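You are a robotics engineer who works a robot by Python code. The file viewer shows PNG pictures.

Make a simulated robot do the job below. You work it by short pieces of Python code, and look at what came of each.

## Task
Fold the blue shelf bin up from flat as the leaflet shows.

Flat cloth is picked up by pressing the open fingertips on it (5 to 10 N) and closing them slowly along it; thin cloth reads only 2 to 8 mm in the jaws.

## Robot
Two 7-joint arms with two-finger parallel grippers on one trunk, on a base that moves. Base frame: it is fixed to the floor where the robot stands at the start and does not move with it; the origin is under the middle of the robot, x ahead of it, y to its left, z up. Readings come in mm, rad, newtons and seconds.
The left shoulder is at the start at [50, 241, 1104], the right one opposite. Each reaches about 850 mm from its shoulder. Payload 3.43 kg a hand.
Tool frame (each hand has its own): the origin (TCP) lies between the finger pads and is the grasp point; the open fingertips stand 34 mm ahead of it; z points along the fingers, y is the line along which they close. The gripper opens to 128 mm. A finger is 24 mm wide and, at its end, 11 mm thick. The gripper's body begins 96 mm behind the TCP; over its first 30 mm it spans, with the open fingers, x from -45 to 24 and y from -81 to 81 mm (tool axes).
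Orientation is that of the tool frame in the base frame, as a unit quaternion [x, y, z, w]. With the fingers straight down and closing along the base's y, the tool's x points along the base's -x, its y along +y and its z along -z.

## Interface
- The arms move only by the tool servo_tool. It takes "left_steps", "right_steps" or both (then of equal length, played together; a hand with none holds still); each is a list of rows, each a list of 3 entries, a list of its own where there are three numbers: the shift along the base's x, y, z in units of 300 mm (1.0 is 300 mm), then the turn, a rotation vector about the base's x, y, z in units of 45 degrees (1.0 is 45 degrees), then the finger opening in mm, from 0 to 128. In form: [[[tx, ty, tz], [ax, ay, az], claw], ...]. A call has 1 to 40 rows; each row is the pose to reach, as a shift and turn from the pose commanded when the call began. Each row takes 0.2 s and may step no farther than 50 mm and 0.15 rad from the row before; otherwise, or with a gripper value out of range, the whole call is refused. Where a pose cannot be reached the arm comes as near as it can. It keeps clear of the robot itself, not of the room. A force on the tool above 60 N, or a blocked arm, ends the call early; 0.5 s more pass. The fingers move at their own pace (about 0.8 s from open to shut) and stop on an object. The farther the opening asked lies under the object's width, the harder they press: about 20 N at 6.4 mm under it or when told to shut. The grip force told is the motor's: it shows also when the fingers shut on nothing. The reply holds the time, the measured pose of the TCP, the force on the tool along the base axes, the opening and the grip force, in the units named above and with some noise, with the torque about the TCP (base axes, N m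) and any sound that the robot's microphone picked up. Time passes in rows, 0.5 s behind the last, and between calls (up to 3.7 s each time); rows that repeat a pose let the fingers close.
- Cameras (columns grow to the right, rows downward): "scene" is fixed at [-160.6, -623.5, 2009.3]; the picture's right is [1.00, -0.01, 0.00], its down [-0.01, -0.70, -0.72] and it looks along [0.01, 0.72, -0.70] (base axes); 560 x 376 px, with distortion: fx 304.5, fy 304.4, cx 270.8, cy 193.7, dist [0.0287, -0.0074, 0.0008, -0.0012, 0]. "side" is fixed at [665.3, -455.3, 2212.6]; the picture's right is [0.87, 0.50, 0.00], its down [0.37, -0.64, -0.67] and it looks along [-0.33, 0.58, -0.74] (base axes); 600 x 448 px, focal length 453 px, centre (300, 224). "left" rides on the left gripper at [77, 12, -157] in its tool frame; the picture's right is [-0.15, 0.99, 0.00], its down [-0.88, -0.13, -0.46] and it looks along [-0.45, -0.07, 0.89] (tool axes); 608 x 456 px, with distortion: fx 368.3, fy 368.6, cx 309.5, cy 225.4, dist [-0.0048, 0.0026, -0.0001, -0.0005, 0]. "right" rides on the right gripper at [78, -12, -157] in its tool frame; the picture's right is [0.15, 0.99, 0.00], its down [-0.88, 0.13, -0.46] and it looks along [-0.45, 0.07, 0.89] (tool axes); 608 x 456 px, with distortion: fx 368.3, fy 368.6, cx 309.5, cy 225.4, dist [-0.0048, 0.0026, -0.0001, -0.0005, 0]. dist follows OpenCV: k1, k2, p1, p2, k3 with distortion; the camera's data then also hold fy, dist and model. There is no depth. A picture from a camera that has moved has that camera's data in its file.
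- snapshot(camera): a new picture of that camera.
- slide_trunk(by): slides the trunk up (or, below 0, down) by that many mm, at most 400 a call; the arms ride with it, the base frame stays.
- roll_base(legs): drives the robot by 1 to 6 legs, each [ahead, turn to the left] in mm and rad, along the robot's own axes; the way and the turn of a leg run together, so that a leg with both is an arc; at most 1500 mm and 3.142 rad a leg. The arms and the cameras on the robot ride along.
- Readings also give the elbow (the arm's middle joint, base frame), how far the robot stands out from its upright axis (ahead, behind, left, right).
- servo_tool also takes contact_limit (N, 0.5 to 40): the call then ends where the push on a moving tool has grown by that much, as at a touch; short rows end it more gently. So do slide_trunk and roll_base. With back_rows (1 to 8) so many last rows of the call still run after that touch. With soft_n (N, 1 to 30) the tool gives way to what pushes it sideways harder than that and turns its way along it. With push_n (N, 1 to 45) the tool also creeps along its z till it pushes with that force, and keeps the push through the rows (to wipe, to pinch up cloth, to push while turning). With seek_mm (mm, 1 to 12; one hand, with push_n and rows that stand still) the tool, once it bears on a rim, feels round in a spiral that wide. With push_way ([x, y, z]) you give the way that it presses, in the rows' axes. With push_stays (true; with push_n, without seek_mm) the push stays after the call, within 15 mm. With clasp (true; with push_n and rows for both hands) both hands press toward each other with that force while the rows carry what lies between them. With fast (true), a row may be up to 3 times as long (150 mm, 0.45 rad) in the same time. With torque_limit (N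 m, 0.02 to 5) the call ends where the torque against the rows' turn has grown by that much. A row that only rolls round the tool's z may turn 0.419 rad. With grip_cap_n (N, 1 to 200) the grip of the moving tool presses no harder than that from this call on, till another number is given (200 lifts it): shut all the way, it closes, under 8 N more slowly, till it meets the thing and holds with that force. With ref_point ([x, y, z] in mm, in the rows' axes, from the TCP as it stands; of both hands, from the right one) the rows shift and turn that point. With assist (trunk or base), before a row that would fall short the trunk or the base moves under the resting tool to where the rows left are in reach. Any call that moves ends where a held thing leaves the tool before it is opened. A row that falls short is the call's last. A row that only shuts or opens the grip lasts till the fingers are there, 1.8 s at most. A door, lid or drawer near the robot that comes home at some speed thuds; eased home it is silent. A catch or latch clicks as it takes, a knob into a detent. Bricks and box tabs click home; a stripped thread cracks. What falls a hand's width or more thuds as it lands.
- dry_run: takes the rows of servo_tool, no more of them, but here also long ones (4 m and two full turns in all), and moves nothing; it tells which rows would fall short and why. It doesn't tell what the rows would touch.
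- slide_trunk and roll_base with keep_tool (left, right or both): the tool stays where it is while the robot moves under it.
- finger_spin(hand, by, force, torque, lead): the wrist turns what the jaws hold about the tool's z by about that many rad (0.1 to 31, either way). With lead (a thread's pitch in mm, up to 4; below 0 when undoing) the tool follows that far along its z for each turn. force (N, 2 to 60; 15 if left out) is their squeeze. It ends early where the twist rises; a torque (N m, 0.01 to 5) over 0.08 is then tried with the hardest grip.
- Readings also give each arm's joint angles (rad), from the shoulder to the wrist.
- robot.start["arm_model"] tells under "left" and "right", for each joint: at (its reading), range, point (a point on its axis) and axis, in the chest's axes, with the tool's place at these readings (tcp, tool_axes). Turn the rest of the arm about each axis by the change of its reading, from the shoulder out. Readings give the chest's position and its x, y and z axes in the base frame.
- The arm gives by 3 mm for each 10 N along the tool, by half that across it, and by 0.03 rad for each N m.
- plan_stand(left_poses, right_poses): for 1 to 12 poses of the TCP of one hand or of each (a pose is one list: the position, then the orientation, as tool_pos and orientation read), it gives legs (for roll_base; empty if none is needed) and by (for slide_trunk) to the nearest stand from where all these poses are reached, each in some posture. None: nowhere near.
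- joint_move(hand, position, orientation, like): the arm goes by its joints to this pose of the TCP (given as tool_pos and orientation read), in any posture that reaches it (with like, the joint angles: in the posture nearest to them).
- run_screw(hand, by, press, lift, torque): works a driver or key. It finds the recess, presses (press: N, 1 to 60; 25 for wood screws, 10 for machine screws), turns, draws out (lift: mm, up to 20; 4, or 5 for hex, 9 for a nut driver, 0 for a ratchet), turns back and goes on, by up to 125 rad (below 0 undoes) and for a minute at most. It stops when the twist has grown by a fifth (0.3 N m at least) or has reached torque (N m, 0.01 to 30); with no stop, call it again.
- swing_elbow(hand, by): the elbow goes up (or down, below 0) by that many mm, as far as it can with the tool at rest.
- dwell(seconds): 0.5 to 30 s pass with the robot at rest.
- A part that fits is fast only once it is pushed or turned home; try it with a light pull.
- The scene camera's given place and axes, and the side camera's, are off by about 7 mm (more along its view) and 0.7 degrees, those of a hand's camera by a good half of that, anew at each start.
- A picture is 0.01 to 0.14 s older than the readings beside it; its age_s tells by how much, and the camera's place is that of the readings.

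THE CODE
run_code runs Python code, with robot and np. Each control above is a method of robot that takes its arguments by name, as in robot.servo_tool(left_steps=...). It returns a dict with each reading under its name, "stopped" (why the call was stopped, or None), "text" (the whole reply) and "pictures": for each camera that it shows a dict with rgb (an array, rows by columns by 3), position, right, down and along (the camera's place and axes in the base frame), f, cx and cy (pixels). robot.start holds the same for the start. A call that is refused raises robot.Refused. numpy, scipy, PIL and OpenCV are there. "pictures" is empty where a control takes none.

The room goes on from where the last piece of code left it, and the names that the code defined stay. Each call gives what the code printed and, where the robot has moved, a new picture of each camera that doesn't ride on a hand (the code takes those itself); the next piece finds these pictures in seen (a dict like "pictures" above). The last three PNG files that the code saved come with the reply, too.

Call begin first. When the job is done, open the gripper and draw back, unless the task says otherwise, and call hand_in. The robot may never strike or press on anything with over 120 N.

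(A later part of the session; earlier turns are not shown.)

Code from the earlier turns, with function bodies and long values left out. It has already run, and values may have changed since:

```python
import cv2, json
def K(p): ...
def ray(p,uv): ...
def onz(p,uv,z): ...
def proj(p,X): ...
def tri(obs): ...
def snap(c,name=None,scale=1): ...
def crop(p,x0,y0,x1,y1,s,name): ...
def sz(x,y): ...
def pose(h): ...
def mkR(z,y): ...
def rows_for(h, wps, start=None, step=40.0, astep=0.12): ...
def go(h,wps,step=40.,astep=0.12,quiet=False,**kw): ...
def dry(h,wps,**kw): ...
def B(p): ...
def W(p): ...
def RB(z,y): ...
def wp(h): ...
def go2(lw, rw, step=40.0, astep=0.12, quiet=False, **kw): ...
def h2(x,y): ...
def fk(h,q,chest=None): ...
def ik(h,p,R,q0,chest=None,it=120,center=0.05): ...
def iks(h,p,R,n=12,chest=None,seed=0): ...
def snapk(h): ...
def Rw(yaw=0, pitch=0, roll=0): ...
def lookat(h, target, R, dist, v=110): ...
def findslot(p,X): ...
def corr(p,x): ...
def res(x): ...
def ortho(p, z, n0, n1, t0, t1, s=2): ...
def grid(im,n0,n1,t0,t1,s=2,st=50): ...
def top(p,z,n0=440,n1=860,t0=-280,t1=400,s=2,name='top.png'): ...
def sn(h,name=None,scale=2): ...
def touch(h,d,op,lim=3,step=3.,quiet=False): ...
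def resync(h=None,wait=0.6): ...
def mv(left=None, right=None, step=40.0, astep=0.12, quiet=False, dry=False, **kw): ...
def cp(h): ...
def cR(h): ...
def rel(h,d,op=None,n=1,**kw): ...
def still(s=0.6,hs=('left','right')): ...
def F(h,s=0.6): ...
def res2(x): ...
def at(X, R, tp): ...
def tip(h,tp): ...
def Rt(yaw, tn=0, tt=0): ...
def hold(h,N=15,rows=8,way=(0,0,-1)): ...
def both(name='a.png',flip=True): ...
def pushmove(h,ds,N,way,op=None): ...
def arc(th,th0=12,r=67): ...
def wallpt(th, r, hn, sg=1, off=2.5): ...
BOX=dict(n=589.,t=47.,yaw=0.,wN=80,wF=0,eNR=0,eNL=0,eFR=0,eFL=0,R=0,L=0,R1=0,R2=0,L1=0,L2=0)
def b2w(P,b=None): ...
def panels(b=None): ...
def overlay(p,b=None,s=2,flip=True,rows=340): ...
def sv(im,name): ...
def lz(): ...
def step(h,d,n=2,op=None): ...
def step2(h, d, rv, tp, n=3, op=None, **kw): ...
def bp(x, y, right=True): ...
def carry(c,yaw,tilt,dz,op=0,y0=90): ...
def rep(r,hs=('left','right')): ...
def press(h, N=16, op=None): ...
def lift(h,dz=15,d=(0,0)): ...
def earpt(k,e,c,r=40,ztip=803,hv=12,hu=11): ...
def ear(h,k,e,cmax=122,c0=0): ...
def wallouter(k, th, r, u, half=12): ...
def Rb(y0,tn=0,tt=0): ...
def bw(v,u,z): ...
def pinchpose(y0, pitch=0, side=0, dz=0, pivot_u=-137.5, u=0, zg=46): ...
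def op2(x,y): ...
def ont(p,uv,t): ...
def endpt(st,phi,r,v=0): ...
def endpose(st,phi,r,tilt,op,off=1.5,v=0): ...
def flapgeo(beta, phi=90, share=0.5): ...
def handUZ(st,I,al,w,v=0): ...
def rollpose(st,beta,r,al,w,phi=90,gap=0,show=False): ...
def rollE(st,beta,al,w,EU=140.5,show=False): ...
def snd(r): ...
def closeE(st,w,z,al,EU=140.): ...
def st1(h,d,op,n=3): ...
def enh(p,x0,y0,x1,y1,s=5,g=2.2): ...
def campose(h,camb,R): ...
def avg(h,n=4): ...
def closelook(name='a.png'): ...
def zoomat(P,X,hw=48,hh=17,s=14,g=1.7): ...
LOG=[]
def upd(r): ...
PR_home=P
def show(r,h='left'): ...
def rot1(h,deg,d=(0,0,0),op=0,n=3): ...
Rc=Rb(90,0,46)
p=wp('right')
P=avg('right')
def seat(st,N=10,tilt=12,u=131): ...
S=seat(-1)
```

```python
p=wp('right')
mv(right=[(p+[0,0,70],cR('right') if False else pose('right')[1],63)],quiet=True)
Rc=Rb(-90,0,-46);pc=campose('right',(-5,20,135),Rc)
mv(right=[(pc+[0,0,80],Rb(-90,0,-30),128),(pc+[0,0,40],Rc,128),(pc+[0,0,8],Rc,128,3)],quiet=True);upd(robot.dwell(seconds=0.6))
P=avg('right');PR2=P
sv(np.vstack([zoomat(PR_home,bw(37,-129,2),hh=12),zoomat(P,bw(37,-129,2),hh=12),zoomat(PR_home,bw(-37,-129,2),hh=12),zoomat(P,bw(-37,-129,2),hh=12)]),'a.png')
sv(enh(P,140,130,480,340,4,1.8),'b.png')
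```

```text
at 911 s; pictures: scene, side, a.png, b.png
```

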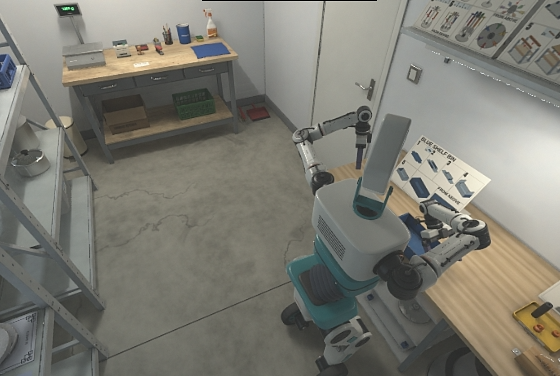

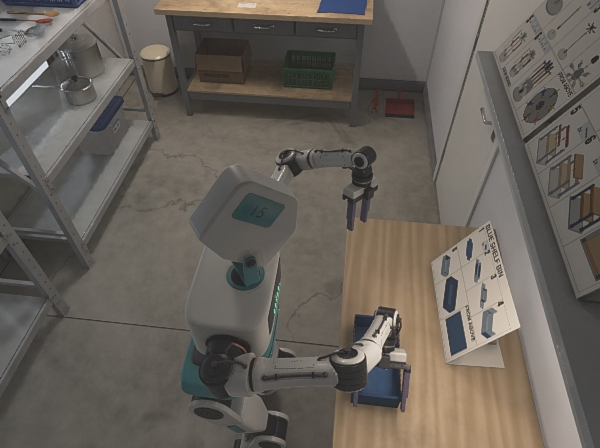

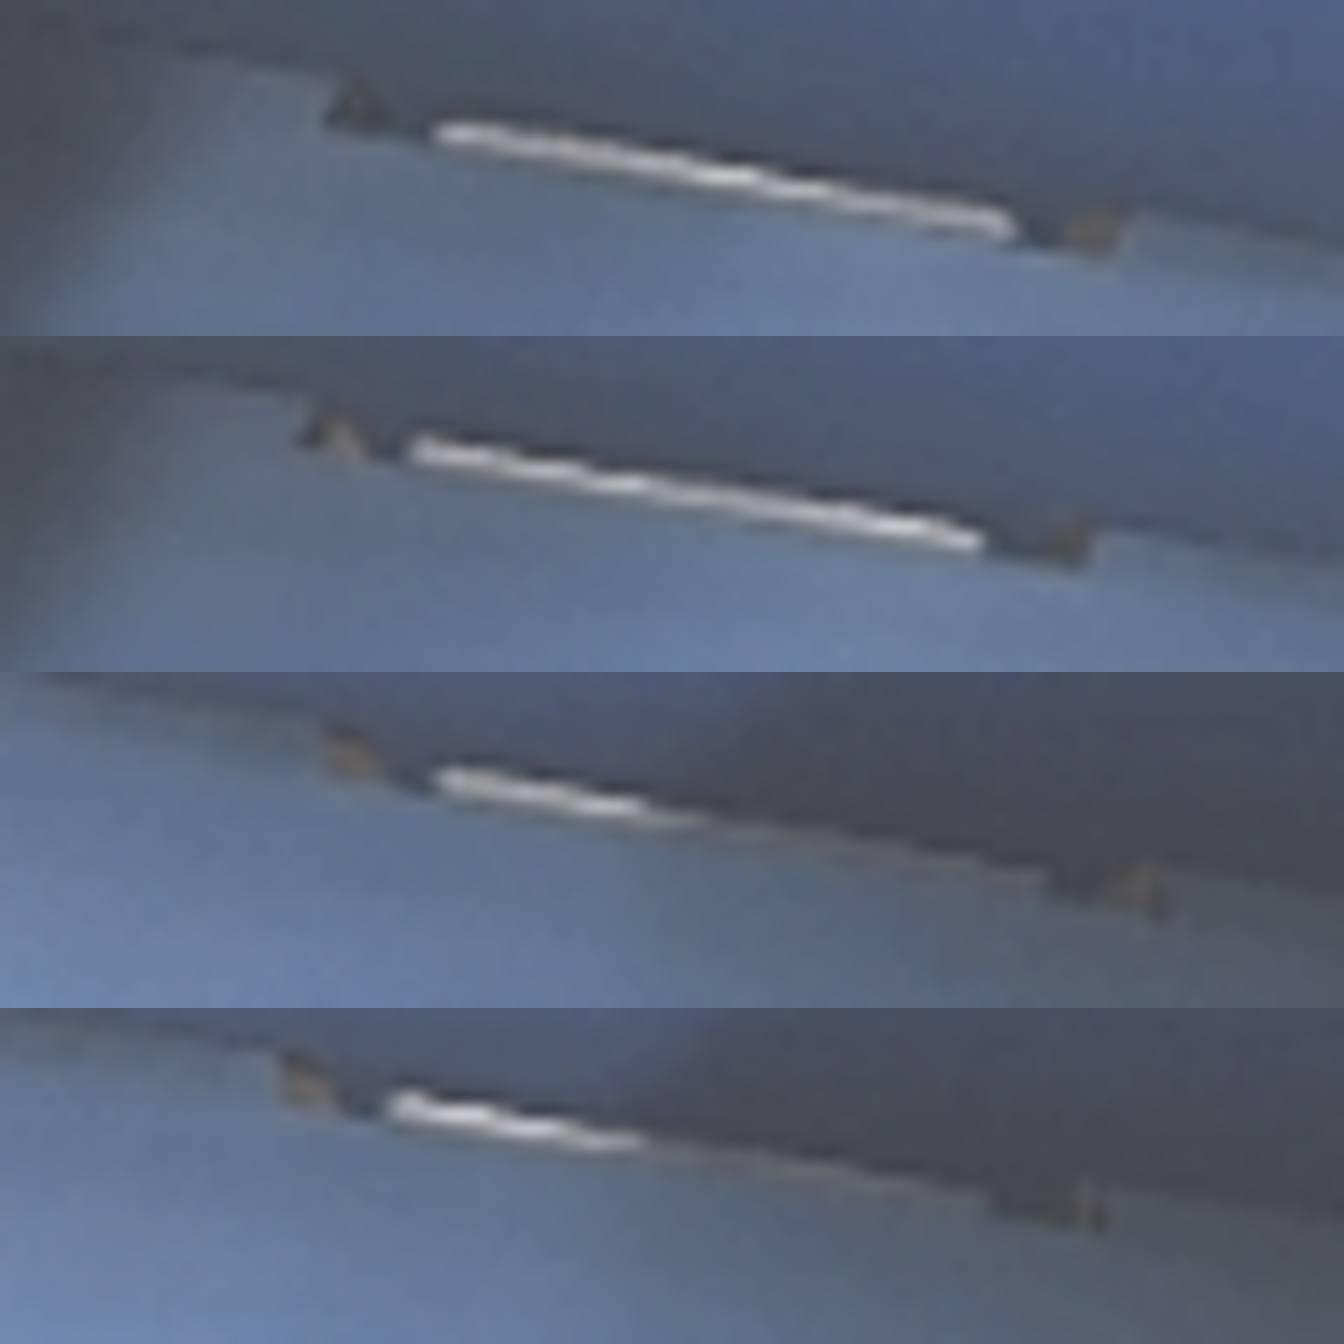

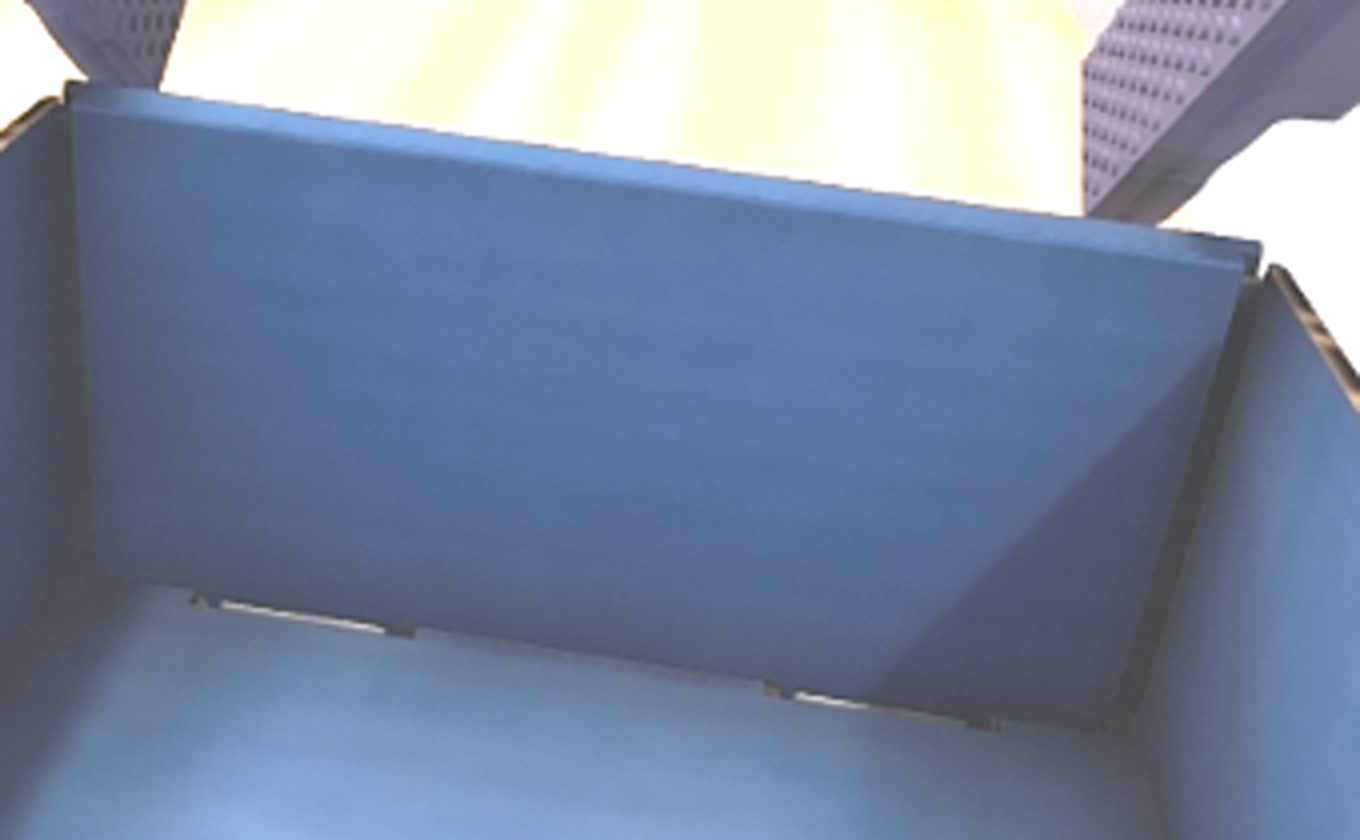

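```python
p=wp('right')
Rv=Rt(0,-10,0);pv=campose('right',(-75,0,400),Rv);print(pv)
mv(right=[(p+[0,0,60],Rb(-80,0,-35),128),(bw(0,-60,230),Rb(-30,0,0),128),(pv,Rv,128,3)],quiet=True);upd(robot.dwell(seconds=0.8))
P=avg('right');PT=P
sv(enh(P,0,0,608,340,2.3,1.3),'a.png');sv(overlay(P,BOX),'b.png')
```

```text
[ 564.052   15.5   1013.741]
at 915 s; pictures: scene, side, a.png, b.png
```

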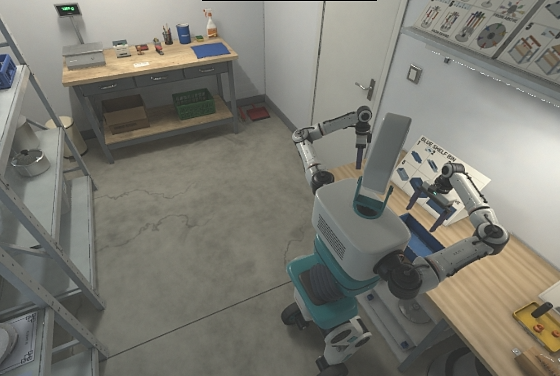

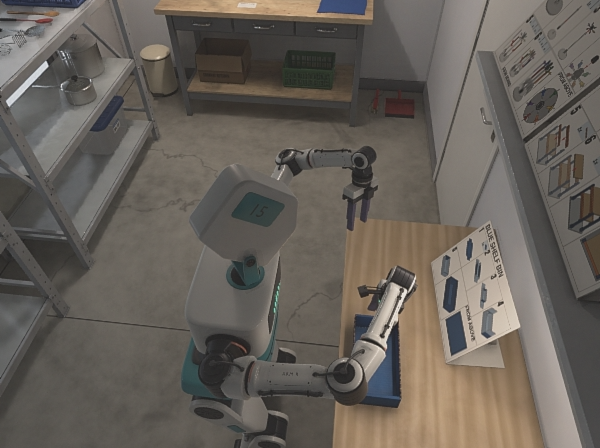

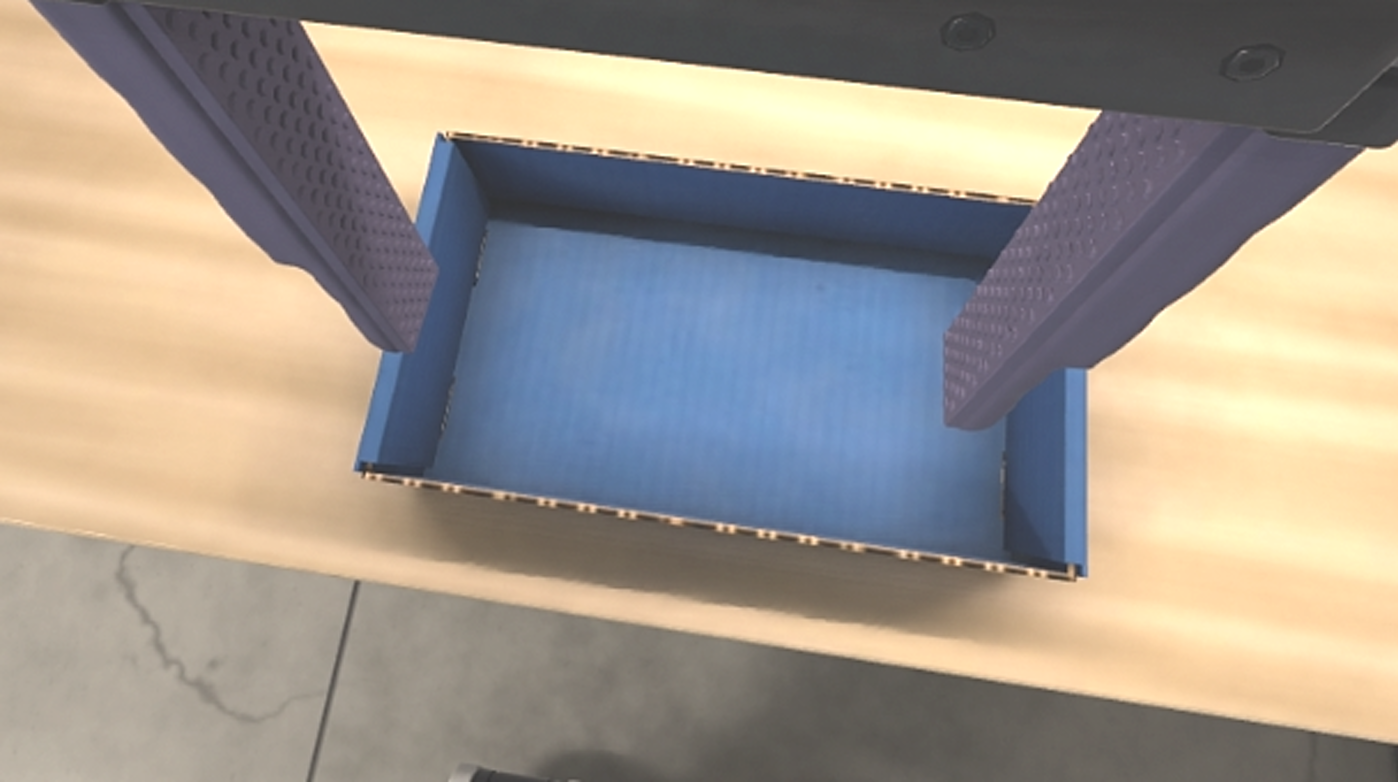

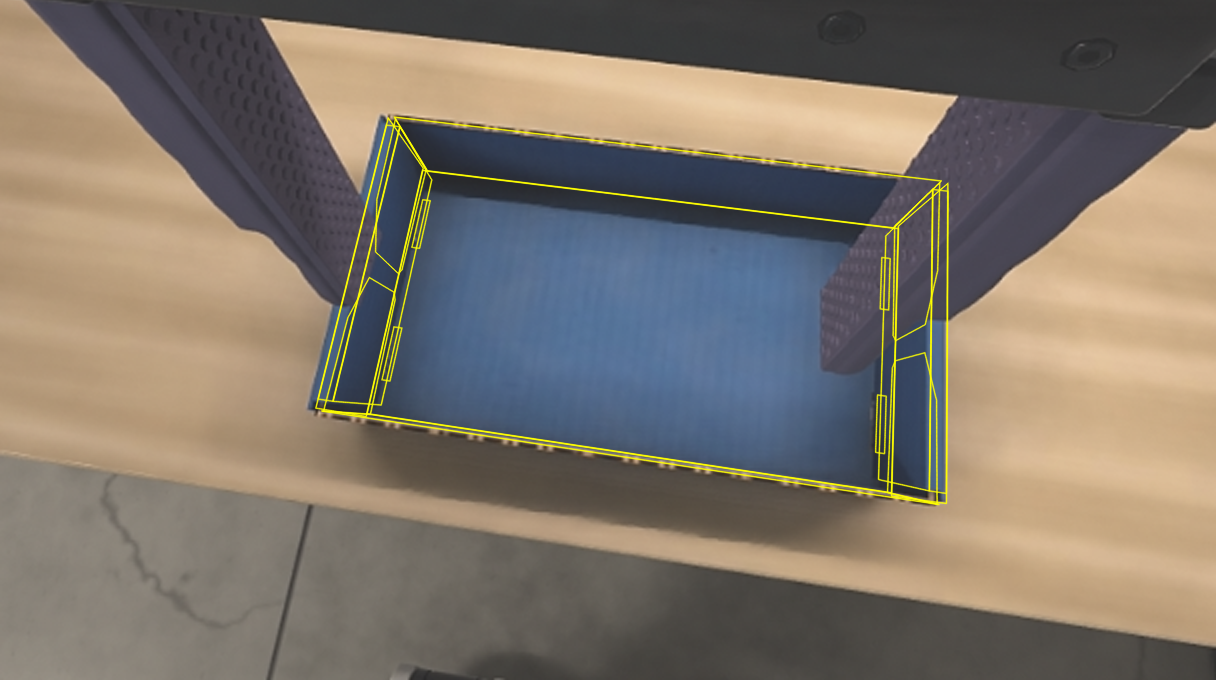

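```python
mv(left=[(np.array([480,380,1070.]),Rb(-40,0,-10),128,5)],quiet=True)
upd(robot.dwell(seconds=15))
P=avg('right')
d=np.abs(P['rgb'][:340].astype(int)-PT['rgb'][:340].astype(int)).mean();print('mean picture change',d)
sv(np.vstack([enh(PT,140,40,500,270,3,1.4),enh(P,140,40,500,270,3,1.4)]),'a.png')
mv(right=[(np.array([480,-260,1070.]),Rt(20,0,0),128,5)],quiet=True)
r=still(2.0);print(LOG)
q=robot.snapshot(camera='side')['pictures']['side']['rgb']
sv(cv2.resize(q[210:440,320:540],None,fx=4,fy=4,interpolation=cv2.INTER_CUBIC),'b.png')
```

```text
mean picture change 3.7309452399380807
t=936.0 stopped=None
 left: p=[ 479.4  381.  1069.1] z=[ 0.   -0.17 -0.99] y=[ 0.64  0.75 -0.13] F=[-0.9  0.8 -0.5] T=[-0.   -0.03  0.  ] op=128.0 g=0.1
 right: p=[ 479.8 -262.  1065.8] z=[-0. -0. -1.] y=[-0.34  0.94 -0.  ] F=[ 0.6  0.5 -0.3] T=[-0.01  0.    0.01] op=127.8 g=0.1
[(744.7, 'heard: click, click'), (840.8, 'heard: click, click'), (842.5, 'heard: click, click')]
at 936 s; pictures: scene, side, a.png, b.png
```

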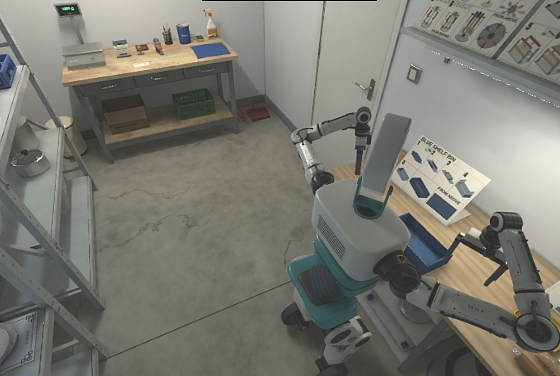

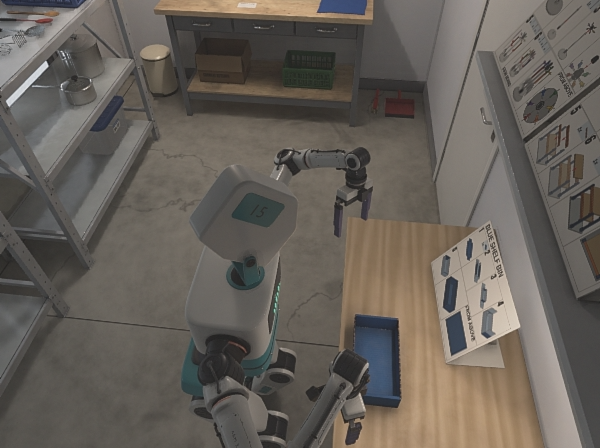

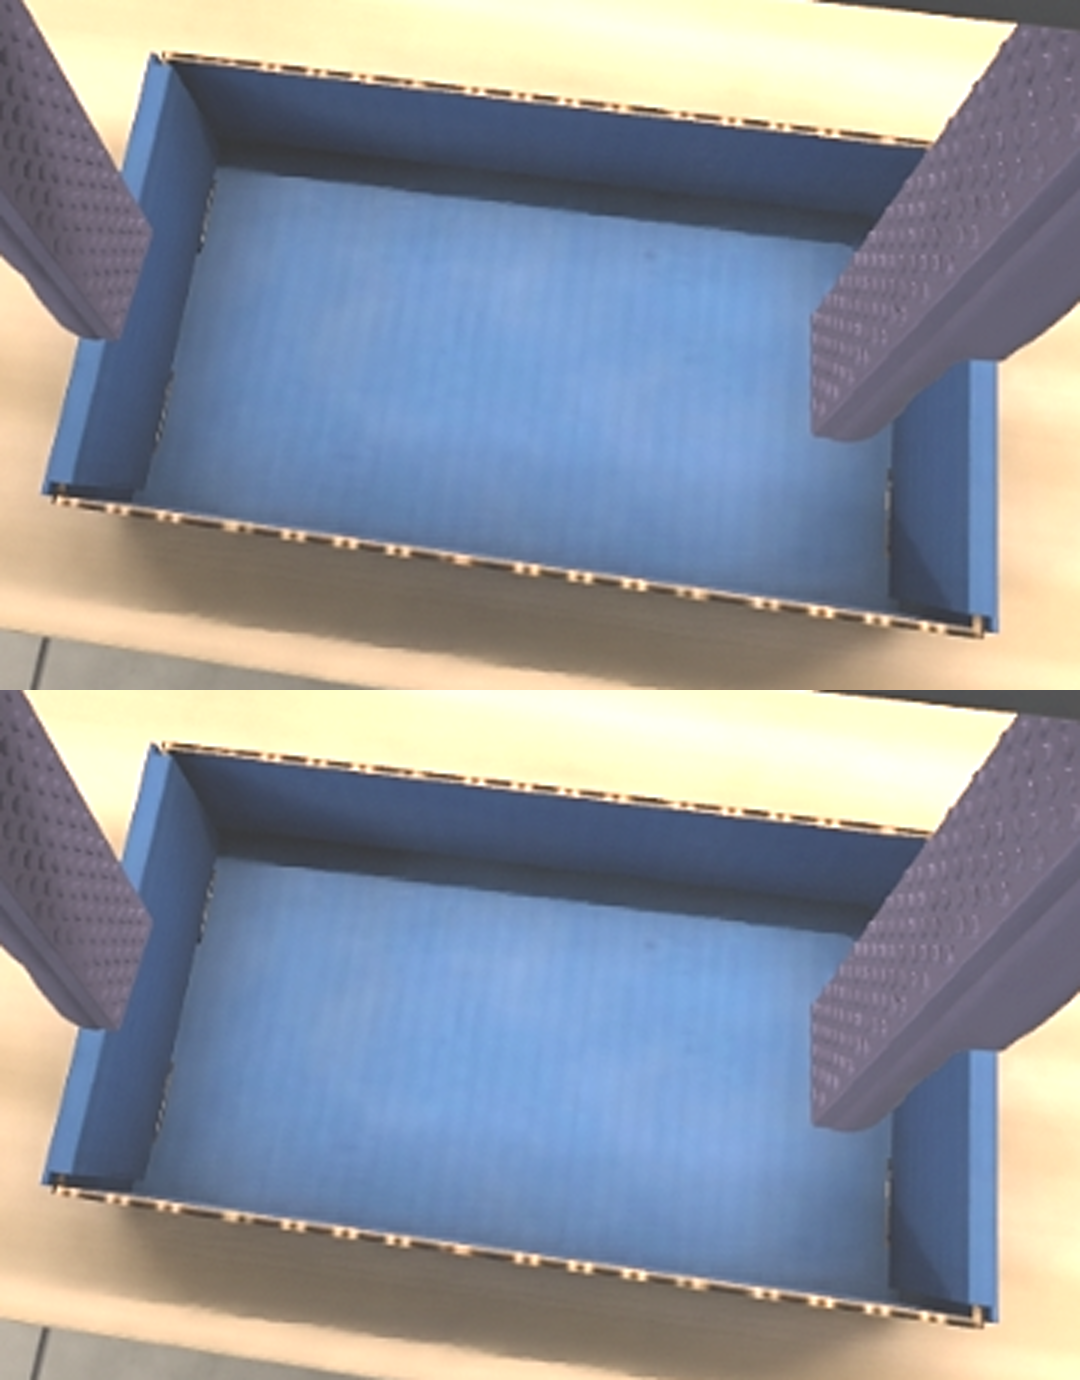

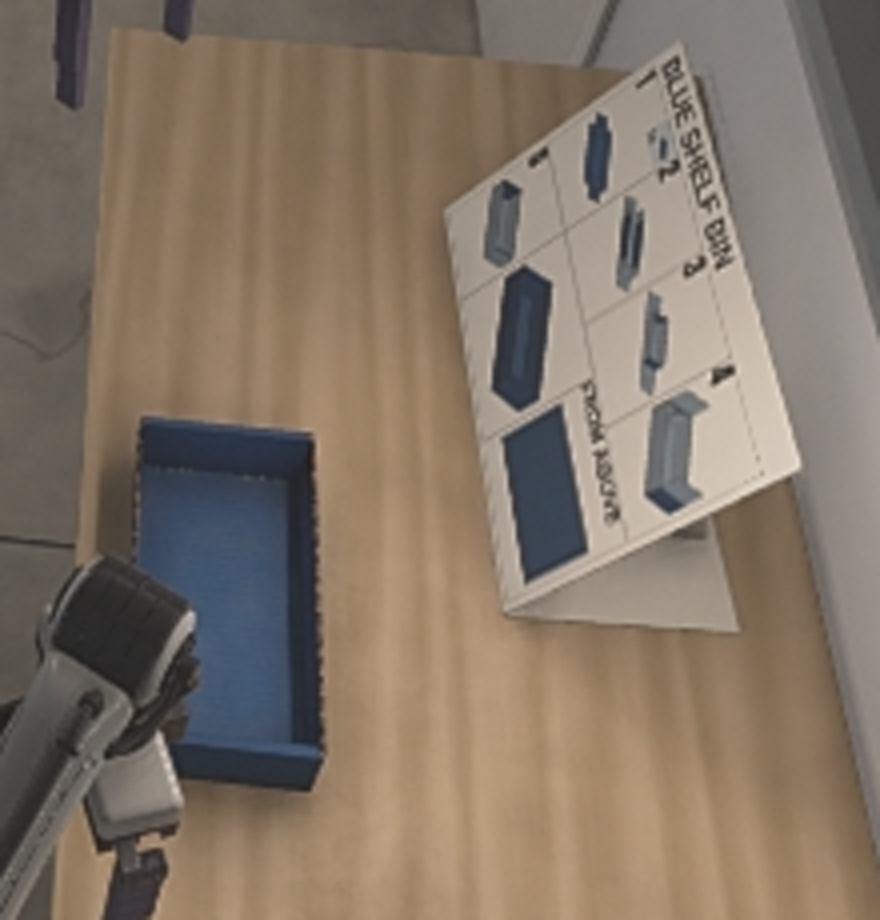

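Request:
hand_in()

```text
Handed in.
```

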